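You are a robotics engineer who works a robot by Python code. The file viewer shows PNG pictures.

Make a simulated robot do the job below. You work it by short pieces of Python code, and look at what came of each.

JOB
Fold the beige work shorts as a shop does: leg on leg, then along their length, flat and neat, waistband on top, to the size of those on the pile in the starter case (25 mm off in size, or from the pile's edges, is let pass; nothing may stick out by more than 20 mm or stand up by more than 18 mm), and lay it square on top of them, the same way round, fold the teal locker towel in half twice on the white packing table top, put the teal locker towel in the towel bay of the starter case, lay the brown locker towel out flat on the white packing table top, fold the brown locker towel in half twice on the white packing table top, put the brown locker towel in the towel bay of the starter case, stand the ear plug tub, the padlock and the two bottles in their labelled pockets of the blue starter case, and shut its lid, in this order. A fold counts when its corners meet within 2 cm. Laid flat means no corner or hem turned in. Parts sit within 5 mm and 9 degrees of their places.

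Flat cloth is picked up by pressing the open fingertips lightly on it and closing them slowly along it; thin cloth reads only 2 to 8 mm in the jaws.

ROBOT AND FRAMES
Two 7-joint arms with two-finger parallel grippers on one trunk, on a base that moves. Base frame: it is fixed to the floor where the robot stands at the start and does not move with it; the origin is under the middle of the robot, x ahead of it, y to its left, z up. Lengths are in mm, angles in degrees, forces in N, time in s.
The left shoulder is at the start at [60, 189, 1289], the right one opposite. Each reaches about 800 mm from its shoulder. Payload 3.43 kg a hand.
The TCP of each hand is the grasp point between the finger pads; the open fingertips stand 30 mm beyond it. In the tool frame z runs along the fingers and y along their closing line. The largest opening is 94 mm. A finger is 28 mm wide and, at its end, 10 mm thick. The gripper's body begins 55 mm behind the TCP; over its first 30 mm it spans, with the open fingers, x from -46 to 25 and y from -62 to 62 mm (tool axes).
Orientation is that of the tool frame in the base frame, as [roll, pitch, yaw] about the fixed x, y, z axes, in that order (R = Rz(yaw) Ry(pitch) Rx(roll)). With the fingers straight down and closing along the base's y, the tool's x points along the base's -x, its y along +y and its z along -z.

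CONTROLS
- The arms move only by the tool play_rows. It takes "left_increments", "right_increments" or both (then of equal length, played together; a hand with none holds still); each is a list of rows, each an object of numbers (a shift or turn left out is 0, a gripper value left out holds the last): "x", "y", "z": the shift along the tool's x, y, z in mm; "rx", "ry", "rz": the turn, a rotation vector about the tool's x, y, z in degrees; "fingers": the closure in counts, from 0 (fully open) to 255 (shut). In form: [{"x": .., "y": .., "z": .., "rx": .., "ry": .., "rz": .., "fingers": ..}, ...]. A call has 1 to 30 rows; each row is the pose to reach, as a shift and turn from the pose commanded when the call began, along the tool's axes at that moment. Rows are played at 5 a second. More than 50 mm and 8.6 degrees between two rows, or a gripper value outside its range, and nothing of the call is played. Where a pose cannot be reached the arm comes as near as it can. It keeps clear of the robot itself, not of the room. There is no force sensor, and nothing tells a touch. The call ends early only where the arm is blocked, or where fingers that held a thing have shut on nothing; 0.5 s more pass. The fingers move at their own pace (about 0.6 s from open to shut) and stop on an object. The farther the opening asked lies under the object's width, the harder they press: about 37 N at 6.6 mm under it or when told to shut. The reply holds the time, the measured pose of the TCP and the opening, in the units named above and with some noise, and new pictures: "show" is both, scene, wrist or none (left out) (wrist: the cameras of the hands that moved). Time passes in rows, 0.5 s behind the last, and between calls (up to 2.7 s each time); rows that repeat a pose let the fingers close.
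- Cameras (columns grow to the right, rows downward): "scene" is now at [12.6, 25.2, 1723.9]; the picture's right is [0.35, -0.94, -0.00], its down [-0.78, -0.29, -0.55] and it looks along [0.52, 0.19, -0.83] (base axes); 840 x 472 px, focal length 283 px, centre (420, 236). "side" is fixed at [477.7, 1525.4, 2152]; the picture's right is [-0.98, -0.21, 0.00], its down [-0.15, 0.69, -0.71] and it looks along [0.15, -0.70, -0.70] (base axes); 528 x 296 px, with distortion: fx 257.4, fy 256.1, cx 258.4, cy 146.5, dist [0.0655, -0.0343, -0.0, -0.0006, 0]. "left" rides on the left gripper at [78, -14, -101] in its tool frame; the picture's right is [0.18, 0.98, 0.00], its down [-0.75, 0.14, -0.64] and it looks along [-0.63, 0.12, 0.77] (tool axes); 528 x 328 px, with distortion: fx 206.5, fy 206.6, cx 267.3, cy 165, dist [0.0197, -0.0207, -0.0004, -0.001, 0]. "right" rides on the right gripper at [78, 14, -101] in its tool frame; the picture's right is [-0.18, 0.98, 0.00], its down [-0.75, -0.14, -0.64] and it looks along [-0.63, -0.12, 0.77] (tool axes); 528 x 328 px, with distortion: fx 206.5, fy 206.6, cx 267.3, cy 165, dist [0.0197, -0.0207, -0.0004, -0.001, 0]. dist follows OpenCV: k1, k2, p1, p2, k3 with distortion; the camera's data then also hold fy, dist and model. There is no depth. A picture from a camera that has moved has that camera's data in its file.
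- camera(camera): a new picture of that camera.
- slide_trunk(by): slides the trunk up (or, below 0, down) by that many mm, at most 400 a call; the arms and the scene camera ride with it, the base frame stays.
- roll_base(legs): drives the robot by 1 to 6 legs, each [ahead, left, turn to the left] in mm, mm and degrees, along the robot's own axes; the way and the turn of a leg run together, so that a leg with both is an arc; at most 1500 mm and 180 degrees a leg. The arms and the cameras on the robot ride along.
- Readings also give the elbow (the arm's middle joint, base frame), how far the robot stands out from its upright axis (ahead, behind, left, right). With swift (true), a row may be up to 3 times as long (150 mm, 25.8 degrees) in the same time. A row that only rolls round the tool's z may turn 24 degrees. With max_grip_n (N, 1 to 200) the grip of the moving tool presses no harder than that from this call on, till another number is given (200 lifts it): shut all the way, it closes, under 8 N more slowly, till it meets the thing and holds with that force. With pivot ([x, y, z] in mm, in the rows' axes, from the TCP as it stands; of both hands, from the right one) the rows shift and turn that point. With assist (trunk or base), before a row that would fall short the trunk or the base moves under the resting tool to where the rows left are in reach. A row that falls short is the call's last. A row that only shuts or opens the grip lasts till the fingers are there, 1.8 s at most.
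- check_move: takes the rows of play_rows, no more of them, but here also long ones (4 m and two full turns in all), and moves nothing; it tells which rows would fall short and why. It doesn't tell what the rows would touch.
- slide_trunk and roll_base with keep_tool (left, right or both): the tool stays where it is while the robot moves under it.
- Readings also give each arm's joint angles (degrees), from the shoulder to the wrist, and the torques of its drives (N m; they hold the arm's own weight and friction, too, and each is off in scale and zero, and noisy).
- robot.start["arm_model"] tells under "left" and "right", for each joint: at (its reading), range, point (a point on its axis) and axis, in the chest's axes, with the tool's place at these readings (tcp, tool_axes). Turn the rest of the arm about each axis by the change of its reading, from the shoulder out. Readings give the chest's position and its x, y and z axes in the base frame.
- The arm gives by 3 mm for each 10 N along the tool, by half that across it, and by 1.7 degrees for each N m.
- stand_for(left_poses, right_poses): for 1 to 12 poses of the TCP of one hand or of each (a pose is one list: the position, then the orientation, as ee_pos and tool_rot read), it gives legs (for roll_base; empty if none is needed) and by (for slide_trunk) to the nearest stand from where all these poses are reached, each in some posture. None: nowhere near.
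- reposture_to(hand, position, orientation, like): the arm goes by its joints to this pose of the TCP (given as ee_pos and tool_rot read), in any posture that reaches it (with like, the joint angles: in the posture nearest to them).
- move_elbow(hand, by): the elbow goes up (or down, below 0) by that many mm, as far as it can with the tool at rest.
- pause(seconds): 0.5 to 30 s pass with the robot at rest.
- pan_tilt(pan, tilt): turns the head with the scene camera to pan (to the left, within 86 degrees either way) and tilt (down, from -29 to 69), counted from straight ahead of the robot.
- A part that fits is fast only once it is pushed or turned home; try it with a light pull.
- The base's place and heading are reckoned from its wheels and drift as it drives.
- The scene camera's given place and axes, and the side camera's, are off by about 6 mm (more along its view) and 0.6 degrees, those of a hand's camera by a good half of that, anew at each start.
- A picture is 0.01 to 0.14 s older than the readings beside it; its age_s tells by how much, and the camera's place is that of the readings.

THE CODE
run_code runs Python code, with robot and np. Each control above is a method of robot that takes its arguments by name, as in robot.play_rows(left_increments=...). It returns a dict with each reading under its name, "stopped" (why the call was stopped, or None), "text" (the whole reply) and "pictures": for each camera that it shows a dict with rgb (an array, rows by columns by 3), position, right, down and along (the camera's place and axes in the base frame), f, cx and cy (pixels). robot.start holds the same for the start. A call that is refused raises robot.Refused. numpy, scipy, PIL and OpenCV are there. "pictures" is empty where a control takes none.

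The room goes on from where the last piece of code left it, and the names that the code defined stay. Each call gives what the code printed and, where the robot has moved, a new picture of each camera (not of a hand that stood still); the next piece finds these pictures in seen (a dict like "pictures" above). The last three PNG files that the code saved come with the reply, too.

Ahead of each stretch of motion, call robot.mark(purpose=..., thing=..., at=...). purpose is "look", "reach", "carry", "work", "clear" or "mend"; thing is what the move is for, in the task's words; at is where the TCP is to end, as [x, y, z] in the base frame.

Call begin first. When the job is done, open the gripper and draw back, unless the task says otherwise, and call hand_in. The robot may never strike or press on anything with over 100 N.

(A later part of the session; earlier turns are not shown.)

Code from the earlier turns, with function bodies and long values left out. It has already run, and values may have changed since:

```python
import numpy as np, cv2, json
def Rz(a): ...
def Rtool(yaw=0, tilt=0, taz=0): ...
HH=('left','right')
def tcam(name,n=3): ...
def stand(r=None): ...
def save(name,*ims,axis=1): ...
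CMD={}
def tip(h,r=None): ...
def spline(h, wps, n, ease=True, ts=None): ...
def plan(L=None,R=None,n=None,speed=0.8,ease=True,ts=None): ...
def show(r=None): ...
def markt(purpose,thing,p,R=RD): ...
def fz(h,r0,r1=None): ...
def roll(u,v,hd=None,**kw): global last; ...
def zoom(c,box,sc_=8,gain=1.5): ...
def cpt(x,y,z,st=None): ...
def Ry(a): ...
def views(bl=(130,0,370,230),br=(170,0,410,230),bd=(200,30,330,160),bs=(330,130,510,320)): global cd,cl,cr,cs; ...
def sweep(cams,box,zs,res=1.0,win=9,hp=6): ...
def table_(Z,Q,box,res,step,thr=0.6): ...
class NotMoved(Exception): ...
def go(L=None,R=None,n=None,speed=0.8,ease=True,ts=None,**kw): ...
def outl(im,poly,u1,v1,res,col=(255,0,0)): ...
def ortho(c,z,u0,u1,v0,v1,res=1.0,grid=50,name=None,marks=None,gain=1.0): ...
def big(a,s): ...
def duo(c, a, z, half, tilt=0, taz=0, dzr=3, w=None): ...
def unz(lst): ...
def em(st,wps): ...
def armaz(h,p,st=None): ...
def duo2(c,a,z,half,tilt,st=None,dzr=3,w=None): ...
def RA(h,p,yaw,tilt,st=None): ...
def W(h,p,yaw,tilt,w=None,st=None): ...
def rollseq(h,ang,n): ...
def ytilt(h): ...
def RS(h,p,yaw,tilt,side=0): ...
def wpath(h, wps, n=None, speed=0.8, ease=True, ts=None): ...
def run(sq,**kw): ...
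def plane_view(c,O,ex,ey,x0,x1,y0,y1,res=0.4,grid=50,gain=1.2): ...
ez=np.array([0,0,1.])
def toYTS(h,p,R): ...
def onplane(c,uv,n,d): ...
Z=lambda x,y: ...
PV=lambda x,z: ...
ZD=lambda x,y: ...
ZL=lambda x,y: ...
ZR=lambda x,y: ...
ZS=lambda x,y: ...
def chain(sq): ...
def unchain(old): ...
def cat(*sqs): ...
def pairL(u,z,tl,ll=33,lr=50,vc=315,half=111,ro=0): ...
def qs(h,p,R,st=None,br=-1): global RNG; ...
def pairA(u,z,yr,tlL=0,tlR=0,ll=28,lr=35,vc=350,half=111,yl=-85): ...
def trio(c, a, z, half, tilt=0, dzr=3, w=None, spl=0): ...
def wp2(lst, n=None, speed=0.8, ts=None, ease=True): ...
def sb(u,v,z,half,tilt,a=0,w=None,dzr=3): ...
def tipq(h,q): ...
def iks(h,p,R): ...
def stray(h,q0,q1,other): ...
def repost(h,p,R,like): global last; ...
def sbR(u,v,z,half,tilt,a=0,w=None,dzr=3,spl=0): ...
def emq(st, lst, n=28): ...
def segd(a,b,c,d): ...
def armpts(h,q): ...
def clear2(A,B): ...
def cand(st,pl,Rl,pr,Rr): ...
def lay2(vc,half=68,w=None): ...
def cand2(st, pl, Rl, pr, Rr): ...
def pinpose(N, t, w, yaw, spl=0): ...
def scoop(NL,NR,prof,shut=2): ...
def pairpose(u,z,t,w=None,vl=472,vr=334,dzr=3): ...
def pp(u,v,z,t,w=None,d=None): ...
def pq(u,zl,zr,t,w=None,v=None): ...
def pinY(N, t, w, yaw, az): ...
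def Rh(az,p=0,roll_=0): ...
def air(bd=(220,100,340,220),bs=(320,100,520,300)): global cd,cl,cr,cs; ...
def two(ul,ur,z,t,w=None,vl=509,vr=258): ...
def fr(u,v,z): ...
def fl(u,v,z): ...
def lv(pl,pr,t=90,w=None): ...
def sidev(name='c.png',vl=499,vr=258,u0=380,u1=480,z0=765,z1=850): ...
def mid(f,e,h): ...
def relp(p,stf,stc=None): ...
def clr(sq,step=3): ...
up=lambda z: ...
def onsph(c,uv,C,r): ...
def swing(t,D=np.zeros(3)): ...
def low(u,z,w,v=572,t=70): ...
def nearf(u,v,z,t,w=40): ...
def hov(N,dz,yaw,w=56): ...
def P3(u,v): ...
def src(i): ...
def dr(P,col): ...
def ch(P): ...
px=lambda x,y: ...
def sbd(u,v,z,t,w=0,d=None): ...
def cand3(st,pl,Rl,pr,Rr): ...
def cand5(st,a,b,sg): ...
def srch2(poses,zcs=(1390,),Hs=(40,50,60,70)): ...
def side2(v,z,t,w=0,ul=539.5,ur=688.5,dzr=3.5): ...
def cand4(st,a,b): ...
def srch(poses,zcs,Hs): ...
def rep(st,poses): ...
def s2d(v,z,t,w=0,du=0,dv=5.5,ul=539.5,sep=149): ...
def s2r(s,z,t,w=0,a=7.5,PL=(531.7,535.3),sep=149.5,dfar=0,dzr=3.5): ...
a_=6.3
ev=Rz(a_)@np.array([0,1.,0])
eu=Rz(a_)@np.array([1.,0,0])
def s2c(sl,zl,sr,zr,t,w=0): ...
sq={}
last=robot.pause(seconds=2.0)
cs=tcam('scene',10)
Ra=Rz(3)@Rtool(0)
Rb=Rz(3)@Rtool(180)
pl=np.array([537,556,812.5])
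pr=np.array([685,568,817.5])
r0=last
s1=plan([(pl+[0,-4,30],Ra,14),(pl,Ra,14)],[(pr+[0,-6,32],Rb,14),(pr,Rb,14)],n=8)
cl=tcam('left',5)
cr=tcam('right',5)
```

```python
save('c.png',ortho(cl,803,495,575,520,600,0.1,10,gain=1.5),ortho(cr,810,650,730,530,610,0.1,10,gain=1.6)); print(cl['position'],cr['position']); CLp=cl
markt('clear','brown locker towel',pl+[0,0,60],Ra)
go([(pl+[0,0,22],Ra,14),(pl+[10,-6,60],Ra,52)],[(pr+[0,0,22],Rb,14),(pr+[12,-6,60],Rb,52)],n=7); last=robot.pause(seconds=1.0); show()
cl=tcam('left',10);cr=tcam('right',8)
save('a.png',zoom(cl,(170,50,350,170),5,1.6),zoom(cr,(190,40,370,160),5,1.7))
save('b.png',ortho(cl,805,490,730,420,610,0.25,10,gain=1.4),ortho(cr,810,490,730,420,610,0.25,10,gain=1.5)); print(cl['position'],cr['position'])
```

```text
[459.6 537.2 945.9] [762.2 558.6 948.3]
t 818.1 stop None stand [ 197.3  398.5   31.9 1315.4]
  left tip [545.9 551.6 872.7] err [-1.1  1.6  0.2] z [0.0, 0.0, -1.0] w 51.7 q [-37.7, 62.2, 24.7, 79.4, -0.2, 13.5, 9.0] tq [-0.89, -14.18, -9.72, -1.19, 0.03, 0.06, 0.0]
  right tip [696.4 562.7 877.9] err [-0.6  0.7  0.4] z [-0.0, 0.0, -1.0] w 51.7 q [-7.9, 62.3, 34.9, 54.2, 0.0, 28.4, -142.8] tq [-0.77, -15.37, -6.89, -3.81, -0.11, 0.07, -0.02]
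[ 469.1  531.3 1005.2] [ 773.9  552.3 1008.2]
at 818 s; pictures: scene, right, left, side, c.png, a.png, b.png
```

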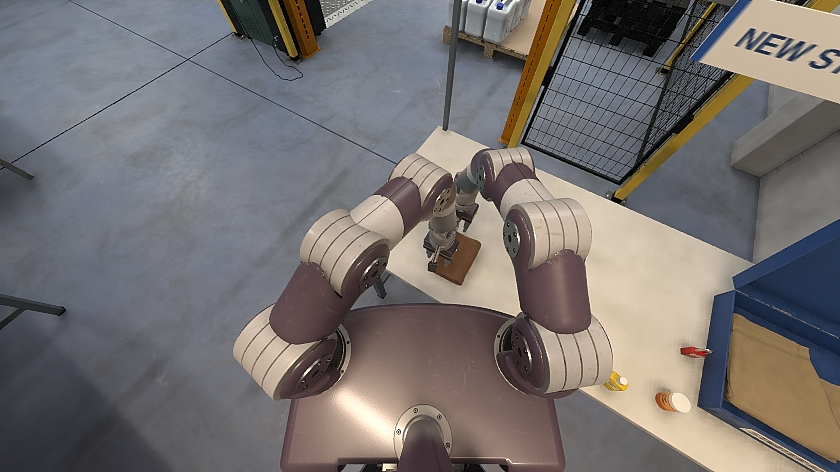

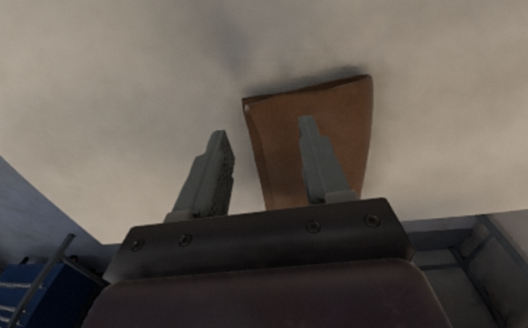

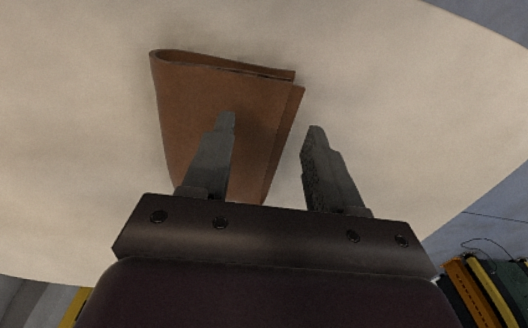

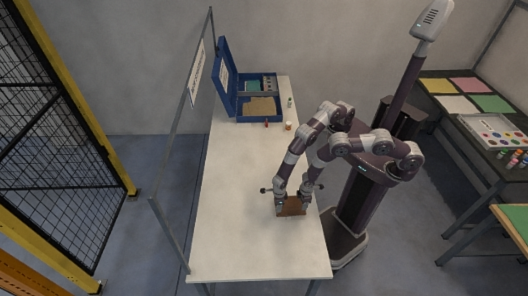

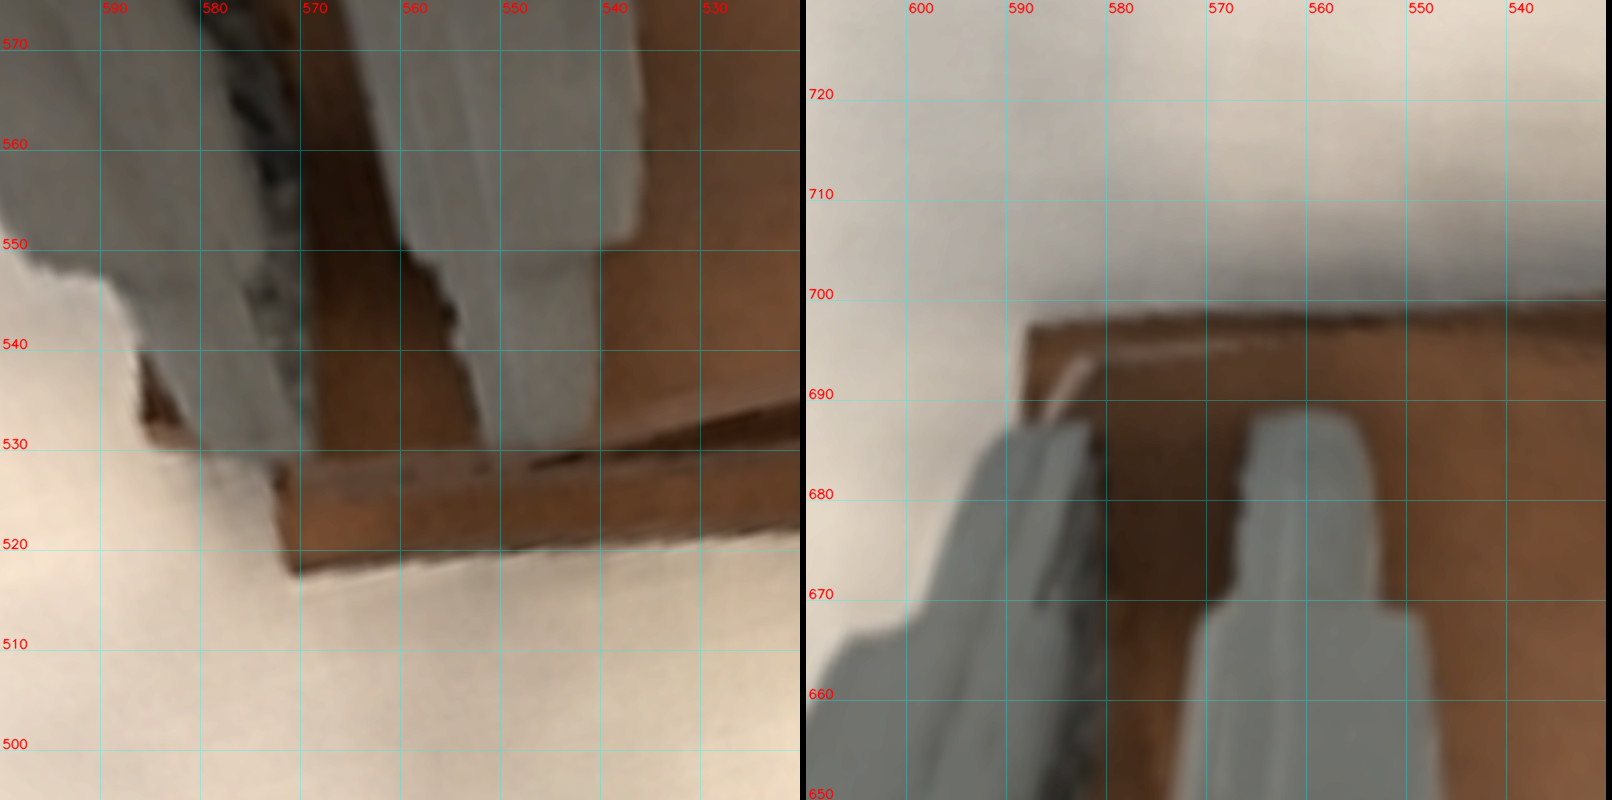

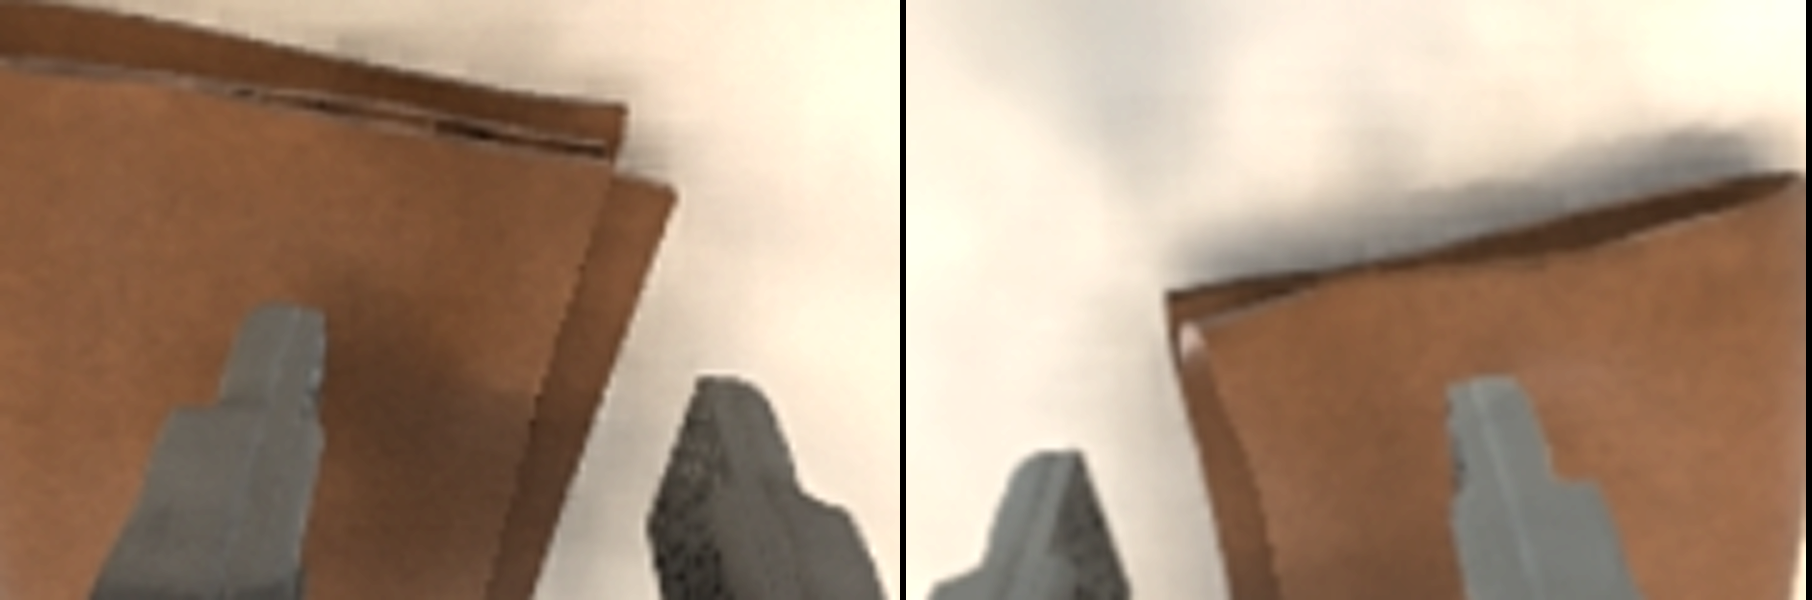

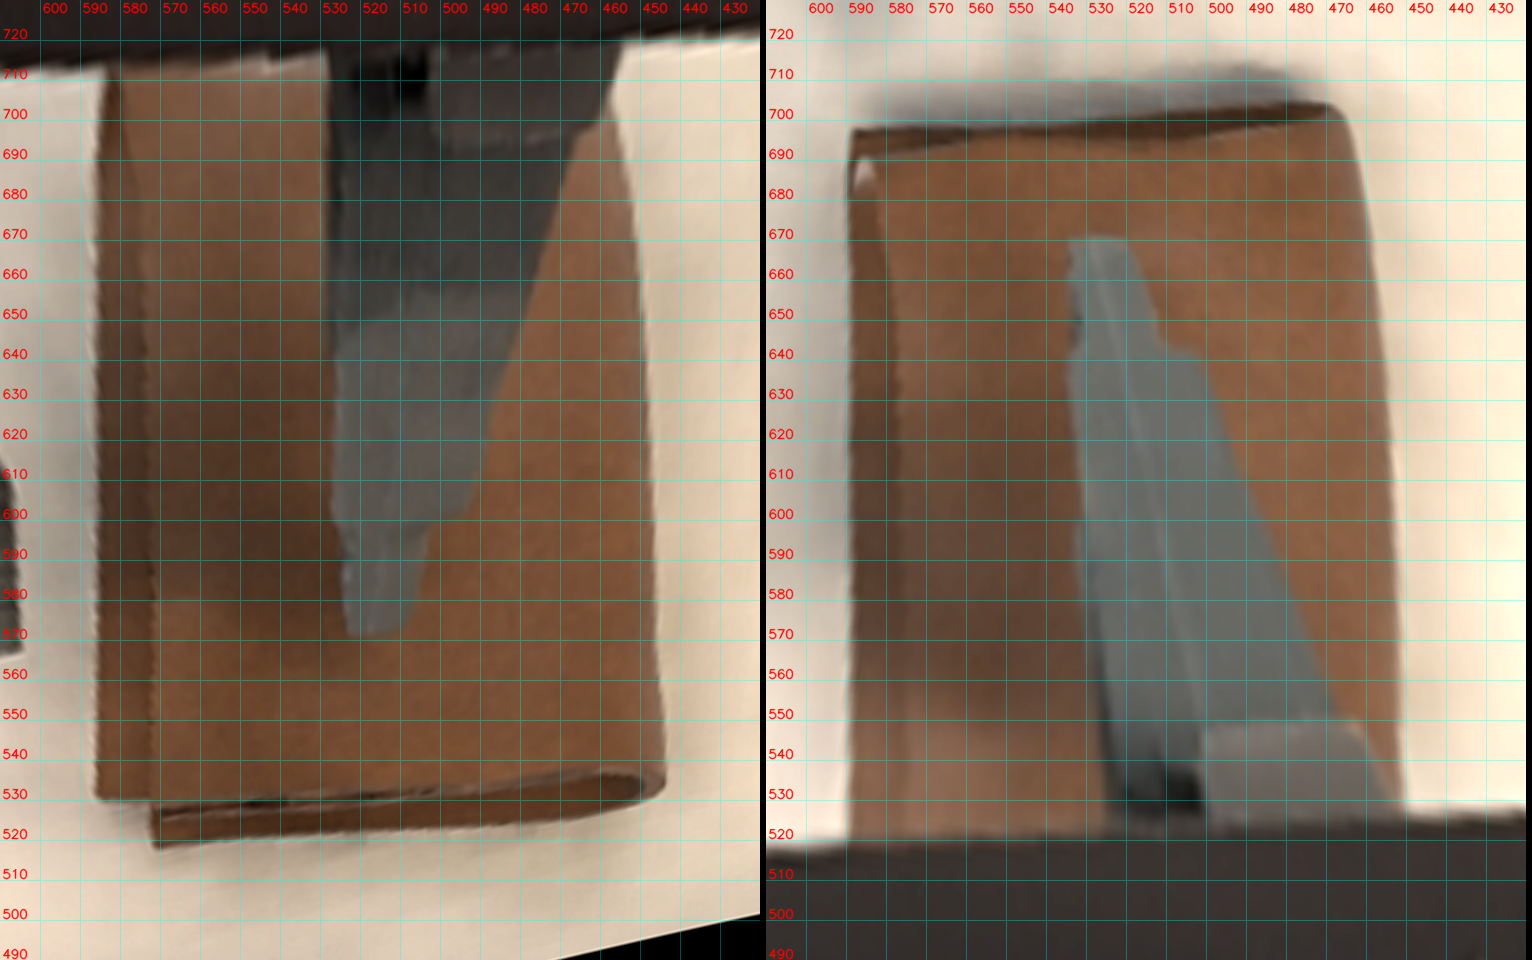

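```python
markt('reach','brown locker towel',(545,492,813),Ra)
roll(190,318,32); show()
cl=tcam('left',8);cr=tcam('right',8)
save('b.png',ortho(cl,812,490,610,420,610,0.2,10,gain=1.4),ortho(cr,816,620,740,420,610,0.2,10,gain=1.5),axis=0); print(cl['position'],cr['position'])
```

```text
t 819.7 stop None stand [ 185.3  319.1   32.2 1315.4]
  left tip [539.2 470.5 873. ] err [0. 0. 0.] z [0.0, 0.0, -1.0] w 51.7 q [-37.7, 62.3, 24.6, 79.3, -0.2, 13.6, 8.9] tq [-0.23, -13.72, -10.13, -1.42, 0.09, 0.09, 0.02]
  right tip [690.1 481.5 877.7] err [0. 0. 0.] z [-0.0, 0.0, -1.0] w 51.7 q [-7.9, 62.4, 34.8, 54.0, 0.0, 28.6, -142.8] tq [-0.64, -15.37, -7.35, -3.66, -0.15, 0.08, 0.02]
[ 462.5  450.1 1005.2] [ 767.3  471.3 1008. ]
at 820 s; pictures: scene, right, left, side, b.png
```

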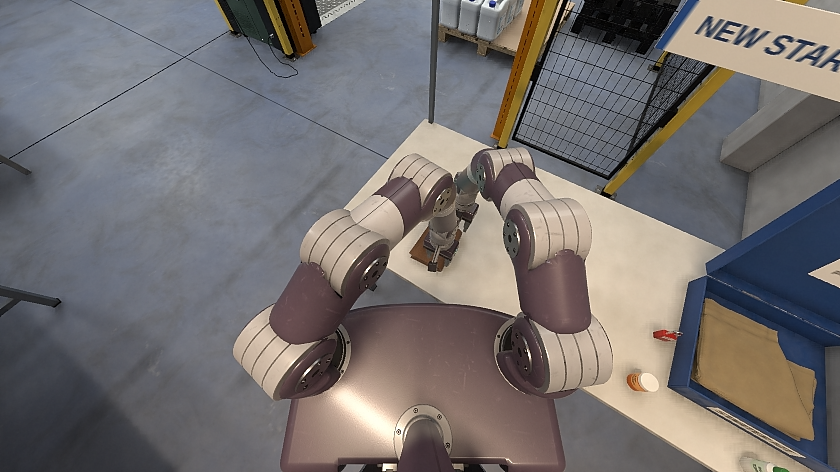

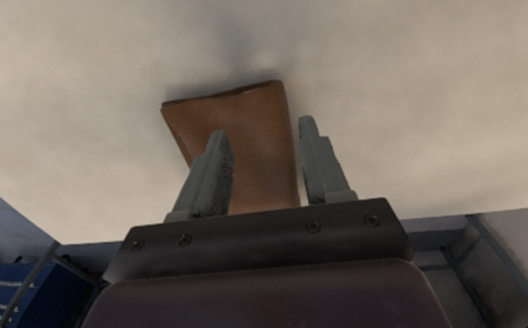

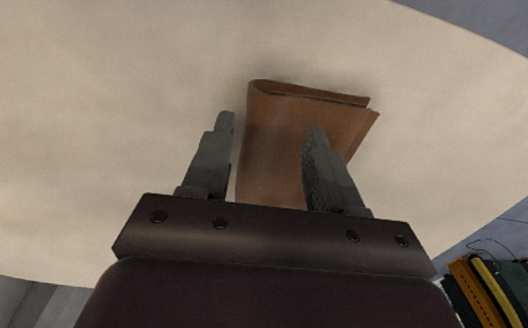

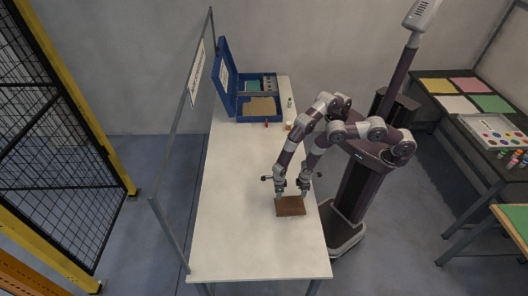

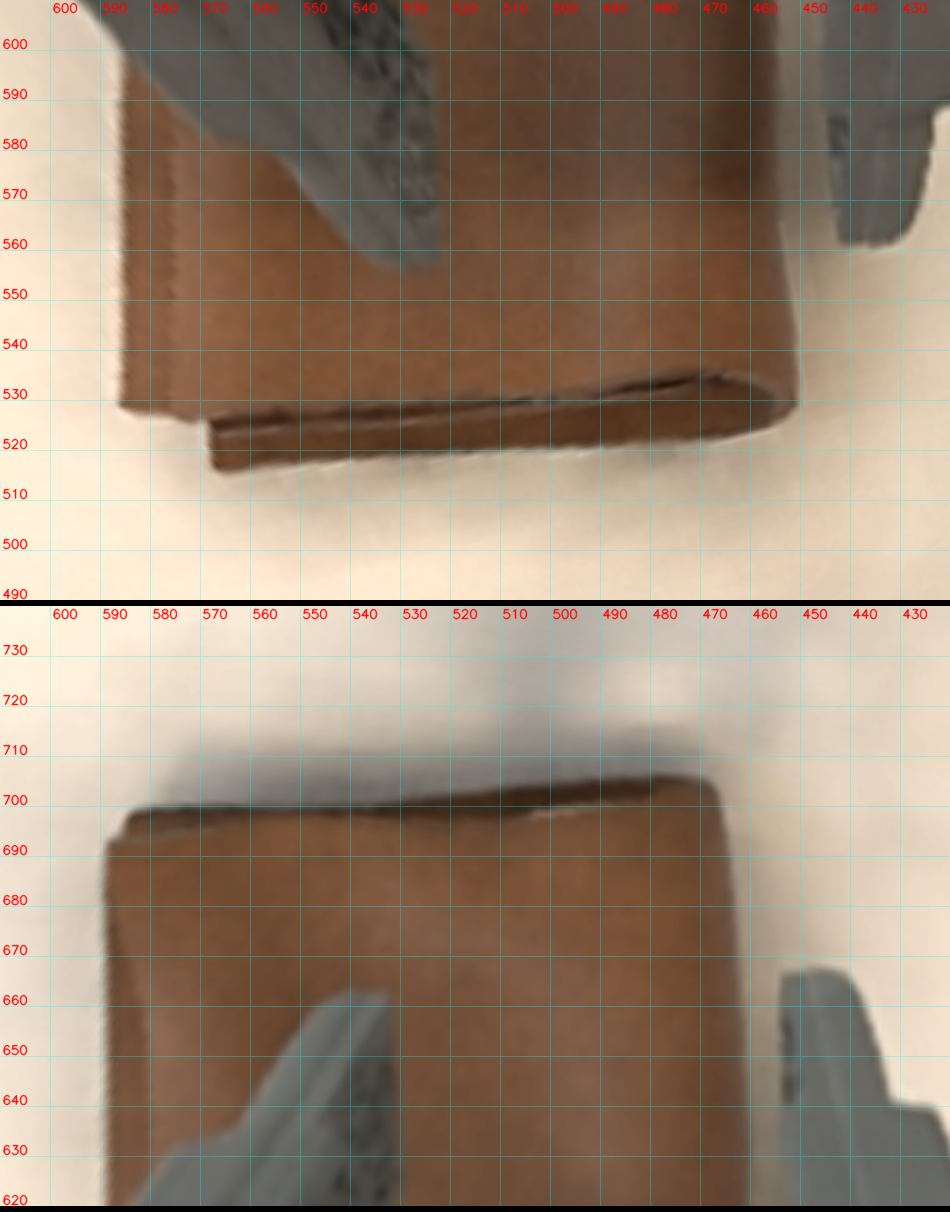

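```python
NL=np.array([542,495,812.3]); NR=np.array([685,506,816.8]); ya=4
def sc4(NL,NR,pf): return {'left':[pinY(NL,t,w,ya,-90+ya) for t,w in pf],'right':[pinY(NR,t,w,180+ya,-90+ya) for t,w in pf]}
a=pinY(NL,10.5,55,ya,-90+ya); b=pinY(NR,10.5,55,180+ya,-90+ya)
r0=last
s1=plan([(a[0]+[0,0,22],a[1],55),a],[(b[0]+[0,0,22],b[1],55),b],n=8)
s2=sc4(NL,NR,[(10.5,55),(11,50),(11.5,45)])
sq=cat(s1,s2); print(clr(sq,3))
run(sq); show(); print(fz('left',r0),fz('right',r0))
cl=tcam('left',4);cr=tcam('right',4)
save('a.png',zoom(cl,(200,70,400,180),4.5,1.6),zoom(cr,(130,70,330,180),4.5,1.7))
```

```text
[(130, 18, 25), (130, 22, -20), (132, 23, -19), (132, 23, -19)]
t 822.4 stop None stand [ 185.3  319.3   32.2 1316.9]
  left tip [543.7 473.2 808. ] err [0.1 0.2 0.2] z [-0.01, 0.2, -0.98] w 44.9 q [-43.6, 76.2, 25.7, 61.3, -29.9, 22.5, 43.6] tq [0.1, -14.16, -9.69, -1.71, -0.03, 0.19, 0.01]
  right tip [686.2 484.1 812.6] err [-0.3  0.1  0.3] z [-0.01, 0.2, -0.98] w 44.9 q [-3.4, 69.7, 46.2, 37.9, 26.3, 22.1, -172.4] tq [-1.34, -13.94, -6.04, -3.28, -0.04, -0.06, -0.07]
(np.float64(-0.41204777097197814), [0.33, -0.44, 0.44, -0.29, -0.12, 0.1, -0.01]) (np.float64(3.416760270372896), [-0.7, 1.43, 1.31, 0.38, 0.11, -0.14, -0.09])
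at 822 s; pictures: scene, right, left, side, a.png
```

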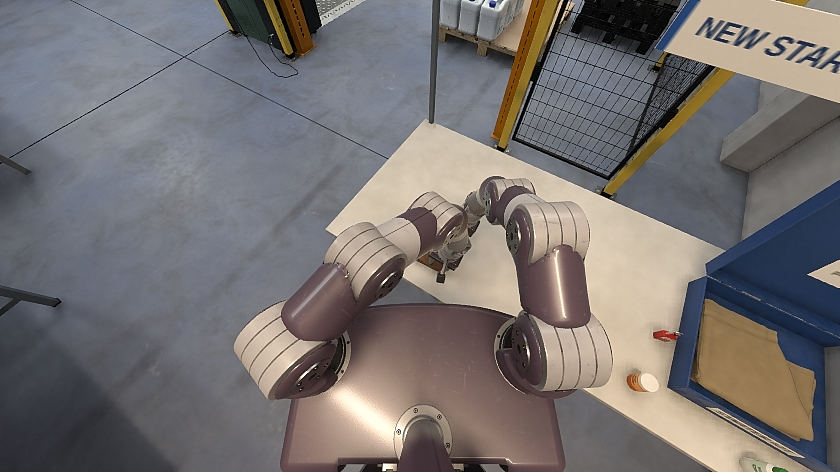

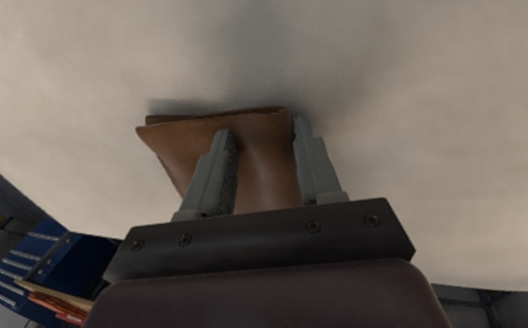

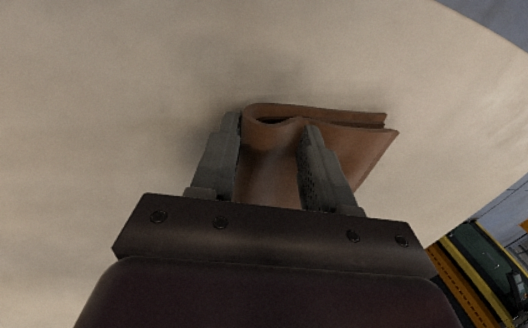

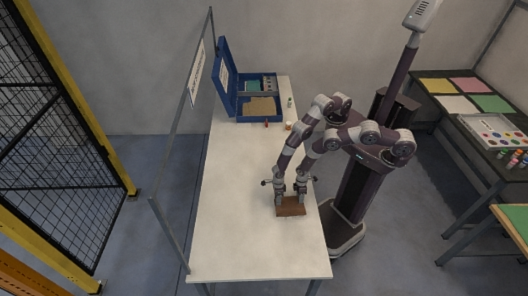

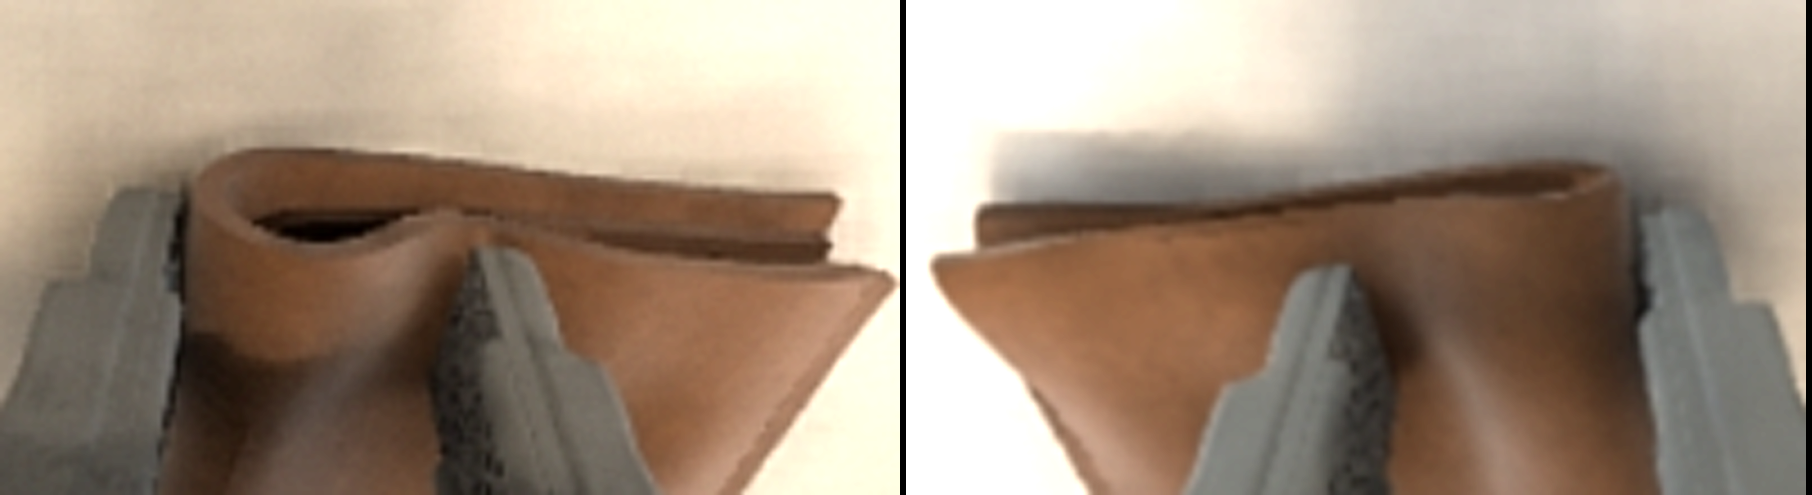

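```python
r0=last
pf=[(11,41),(10.5,36),(9.5,31),(8,26),(7,21),(6,17),(5,13),(4,11),(3,10.5),(3,10.5)]
sq=sc4(NL-[0,0,1.0],NR-[0,0,0.4],pf)
for h in HH: sq[h][-2:]=[(p,R,0) for p,R,w in sq[h][-2:]]
run(sq); show(); print(fz('left',r0),fz('right',r0))
cl=tcam('left',4);cr=tcam('right',4)
save('a.png',zoom(cl,(220,70,420,180),4.5,1.6),zoom(cr,(110,70,310,180),4.5,1.7))
```

```text
t 824.6 stop None stand [ 185.3  319.3   32.2 1316.9]
  left tip [543.7 490.3 813.5] err [1.4 0.5 2.5] z [0.0, 0.05, -1.0] w 8.8 q [-36.7, 74.8, 22.8, 68.8, -13.0, 14.0, 21.1] tq [-0.98, -11.24, -7.0, -0.25, 0.03, 0.17, 0.04]
  right tip [685.1 501.6 818.7] err [-0.3  0.9  2.6] z [-0.0, 0.05, -1.0] w 13.3 q [-8.9, 74.8, 35.6, 39.4, 4.8, 28.2, -147.3] tq [-0.41, -13.91, -5.74, -3.64, -0.16, -0.38, 0.01]
(np.float64(8.476984187643009), [-1.08, 2.92, 2.69, 1.46, 0.06, -0.02, 0.03]) (np.float64(0.1299354333082594), [0.93, 0.03, 0.3, -0.36, -0.12, -0.32, 0.08])
at 825 s; pictures: scene, right, left, side, a.png
```

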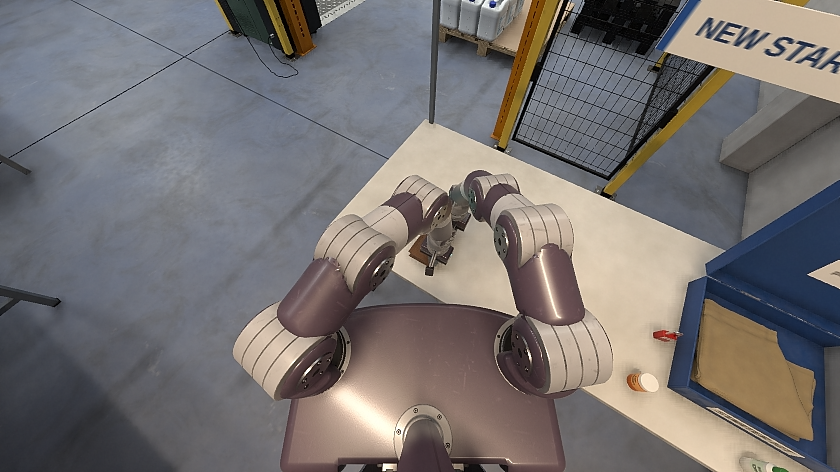

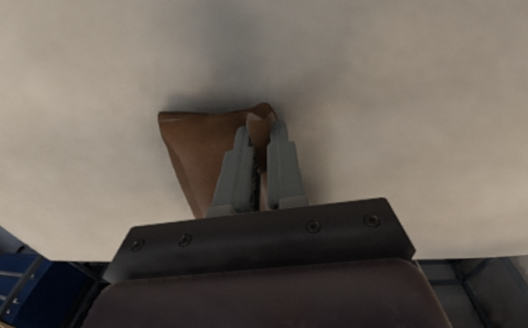

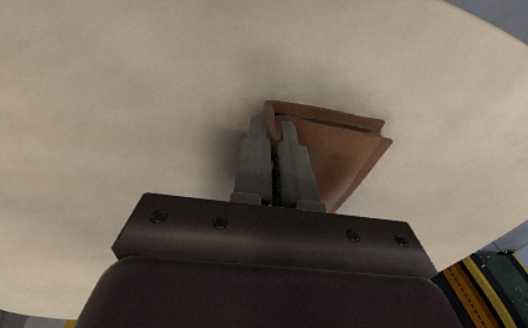

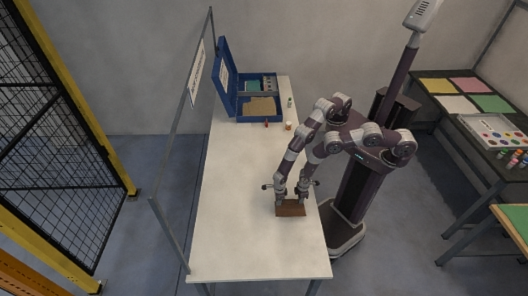

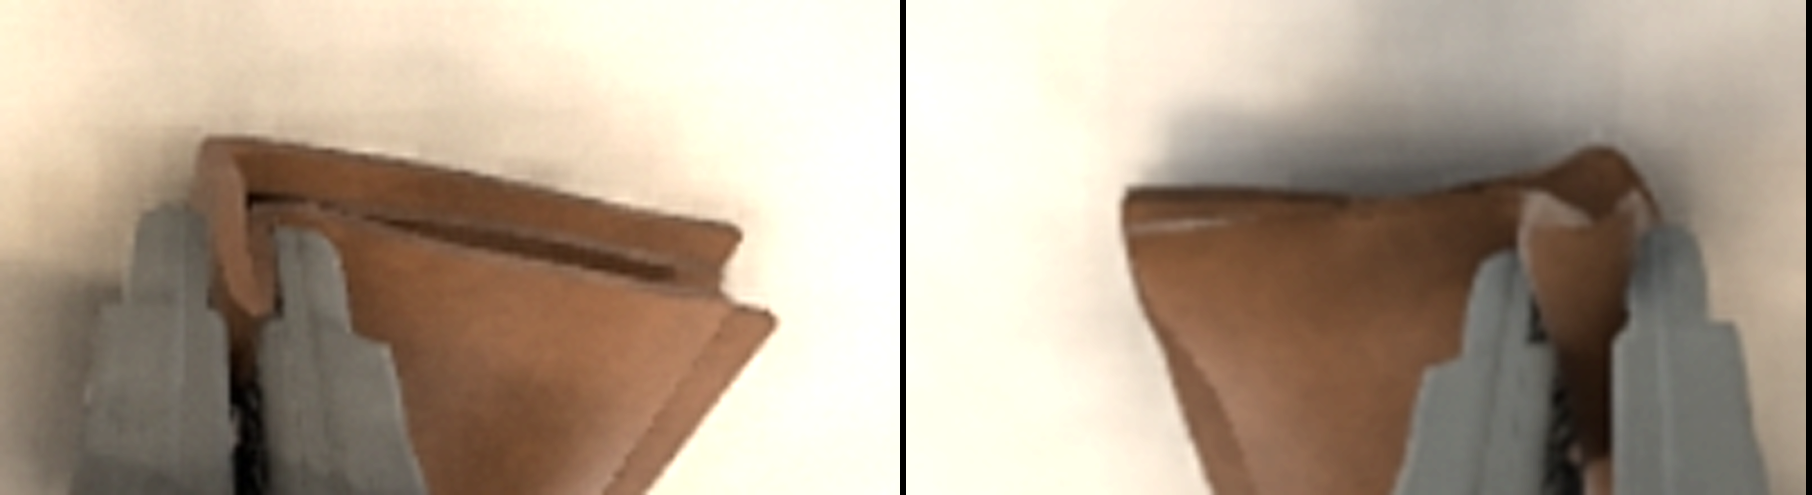

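```python
pl0,pr0=tip('left'),tip('right'); c0=(pl0+pr0)/2; hs=np.linalg.norm((pl0-pr0)[:2])/2; a0=np.degrees(np.arctan2(*(pl0-pr0)[[1,0]]))%360; print(c0,hs,a0)
def pa(c,a,t=0,w=0,dzr=4.5,hs_=None):
    hs_=hs if hs_ is None else hs_
    e=Rz(a)@np.array([1.,0,0]); c=np.array(c,float)
    return (c+e*hs_,Rz(a-90)@Ry(-t)@Rtool(-90),w),(c-e*hs_+[0,0,dzr],Rz(a-90)@Ry(-t)@Rtool(90),w)
hd=stand()[2]; ce=cpt(425,-50,1040)
pth=[pa([c0[0],c0[1]+14,850],a0),pa([c0[0]-4,c0[1]+28,930],a0-2),pa([(c0[0]+ce[0])/2,(c0[1]+ce[1])/2+10,1000],a0-30),pa(ce,90+hd)]
print(ce); markt('carry','brown locker towel',(797,-729,836),Rtool(-90))
sq=plan(*unz(pth),speed=0.5); print(len(sq['left']),clr(sq,3),[round(np.linalg.norm((a[0]-b[0])[:2]),1) for a,b in zip(sq['left'],sq['right'])])
run(sq); show(); air(bd=(240,140,350,240),bs=(380,190,520,320))
```

```text
[614.4 495.9 816.1] 70.92081056811215 184.59891923902407
[ 571.7  503.2 1040. ]
25 [(120, 15, 34), (120, 17, 38), (123, 19, 38), (132, 21, 35), (139, 22, 31), (141, 25, 30), (141, 26, 28), (141, 28, 26), (142, 28, 26)] [np.float64(142.9), np.float64(142.4), np.float64(141.9), np.float64(141.8), np.float64(141.8), np.float64(141.9), np.float64(141.9), np.float64(141.6), np.float64(141.0), np.float64(140.4), np.float64(140.3), np.float64(140.6), np.float64(141.3), np.float64(141.8), np.float64(141.6), np.float64(141.4), np.float64(141.2), np.float64(141.1), np.float64(141.1), np.float64(141.2), np.float64(141.3), np.float64(141.4), np.float64(141.5), np.float64(141.7), np.float64(141.8)]
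t 830.1 stop None stand [ 185.3  319.3   32.2 1316.9]
  left tip [ 534.3  562.9 1040. ] err [ 0.3 -0.3  0. ] z [0.0, -0.0, -1.0] w 8.5 q [-24.4, 36.1, 20.7, 97.1, 0.4, 25.9, -66.1] tq [2.01, -12.29, -9.71, -1.15, -0.65, 0.34, -0.23]
  right tip [ 608.5  445.7 1045.3] err [-1.   2.6  0.8] z [0.0, 0.0, -1.0] w 11.6 q [-11.6, 16.9, 49.7, 84.1, 0.1, 29.1, -78.4] tq [0.72, -11.24, -6.89, -3.86, -0.46, 0.37, 0.03]
at 831 s; pictures: scene, right, left, side, a.png, b.png
```

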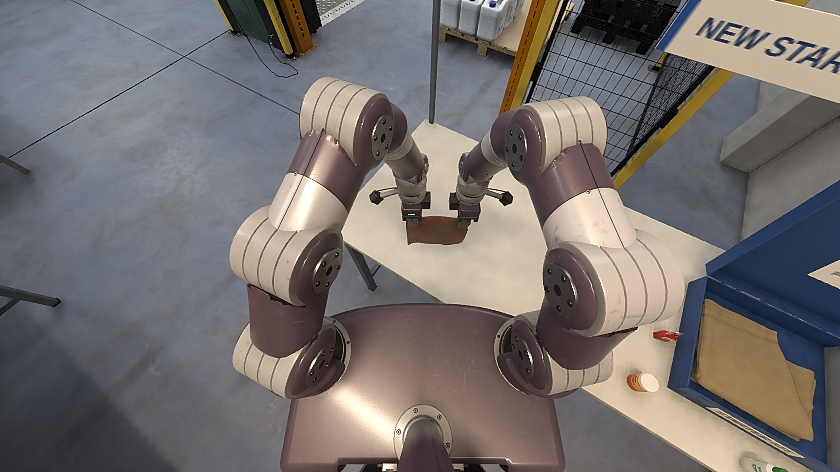

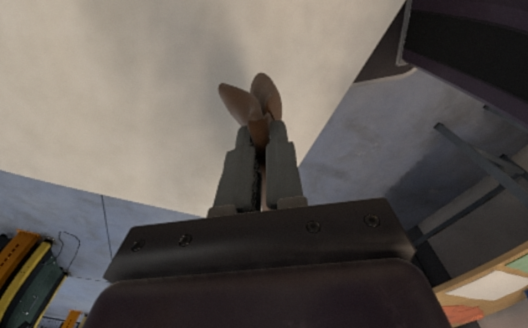

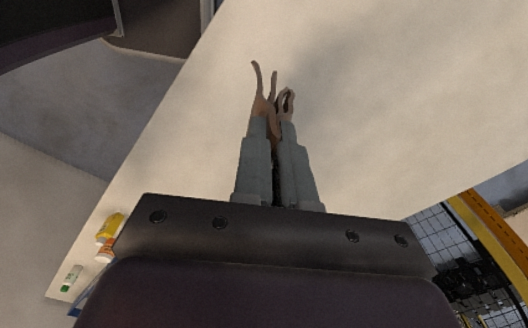

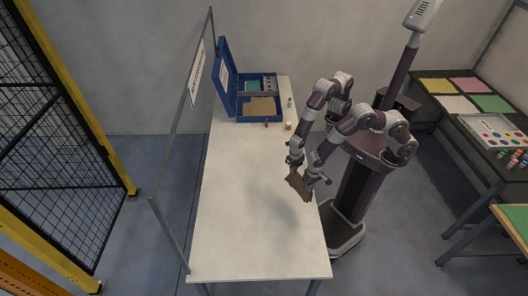

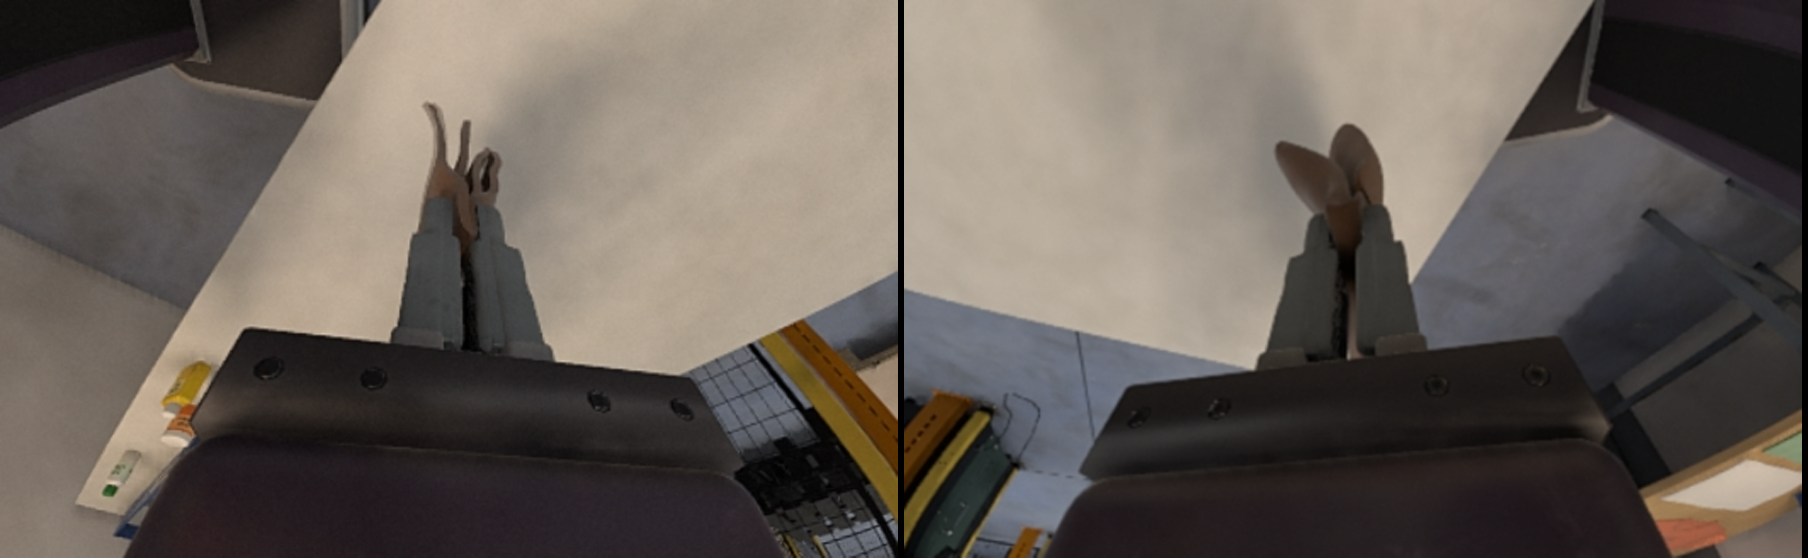

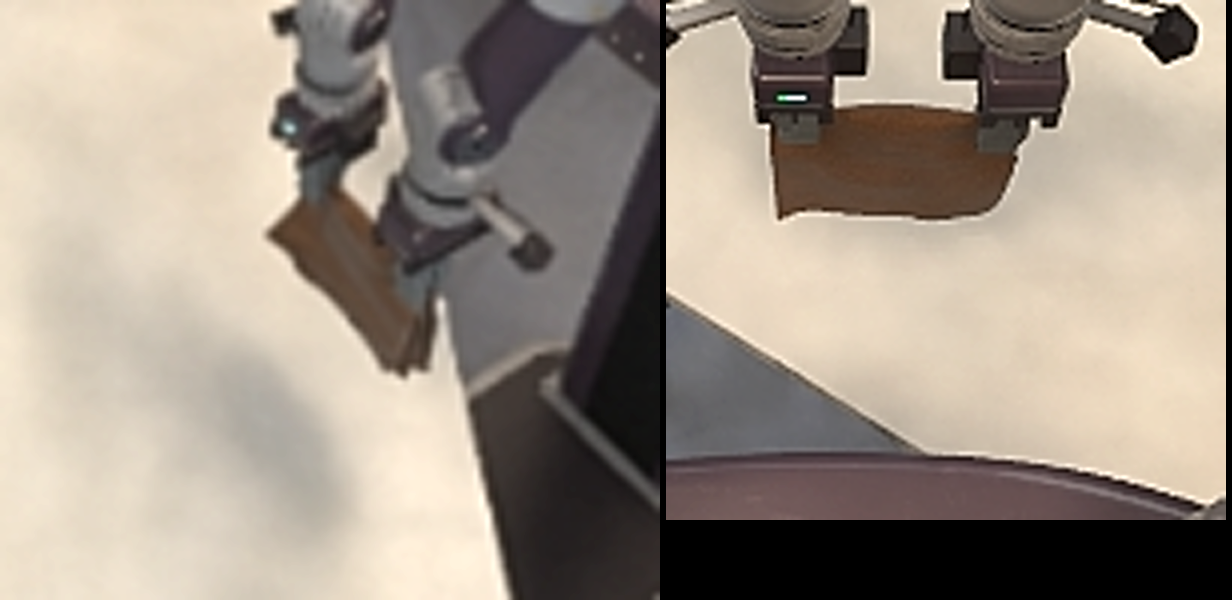

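```python
import inspect
show()
c=tcam('scene',2); s=tcam('side',2)
save('a.png',c['rgb'],s['rgb'],axis=0) if False else None
```

```text
t 830.1 stop None stand [ 185.3  319.3   32.2 1316.9]
  left tip [ 534.3  562.9 1040. ] err [ 0.3 -0.3  0. ] z [0.0, -0.0, -1.0] w 8.5 q [-24.4, 36.1, 20.7, 97.1, 0.4, 25.9, -66.1] tq [2.01, -12.29, -9.71, -1.15, -0.65, 0.34, -0.23]
  right tip [ 608.5  445.7 1045.3] err [-1.   2.6  0.8] z [0.0, 0.0, -1.0] w 11.6 q [-11.6, 16.9, 49.7, 84.1, 0.1, 29.1, -78.4] tq [0.72, -11.24, -6.89, -3.86, -0.46, 0.37, 0.03]
at 831 s; pictures: none, as the robot has not moved
```

```python
save('a.png',big(c['rgb'],2)); save('b.png',big(s['rgb'],3))
```

```text
at 831 s; pictures: a.png, b.png
```

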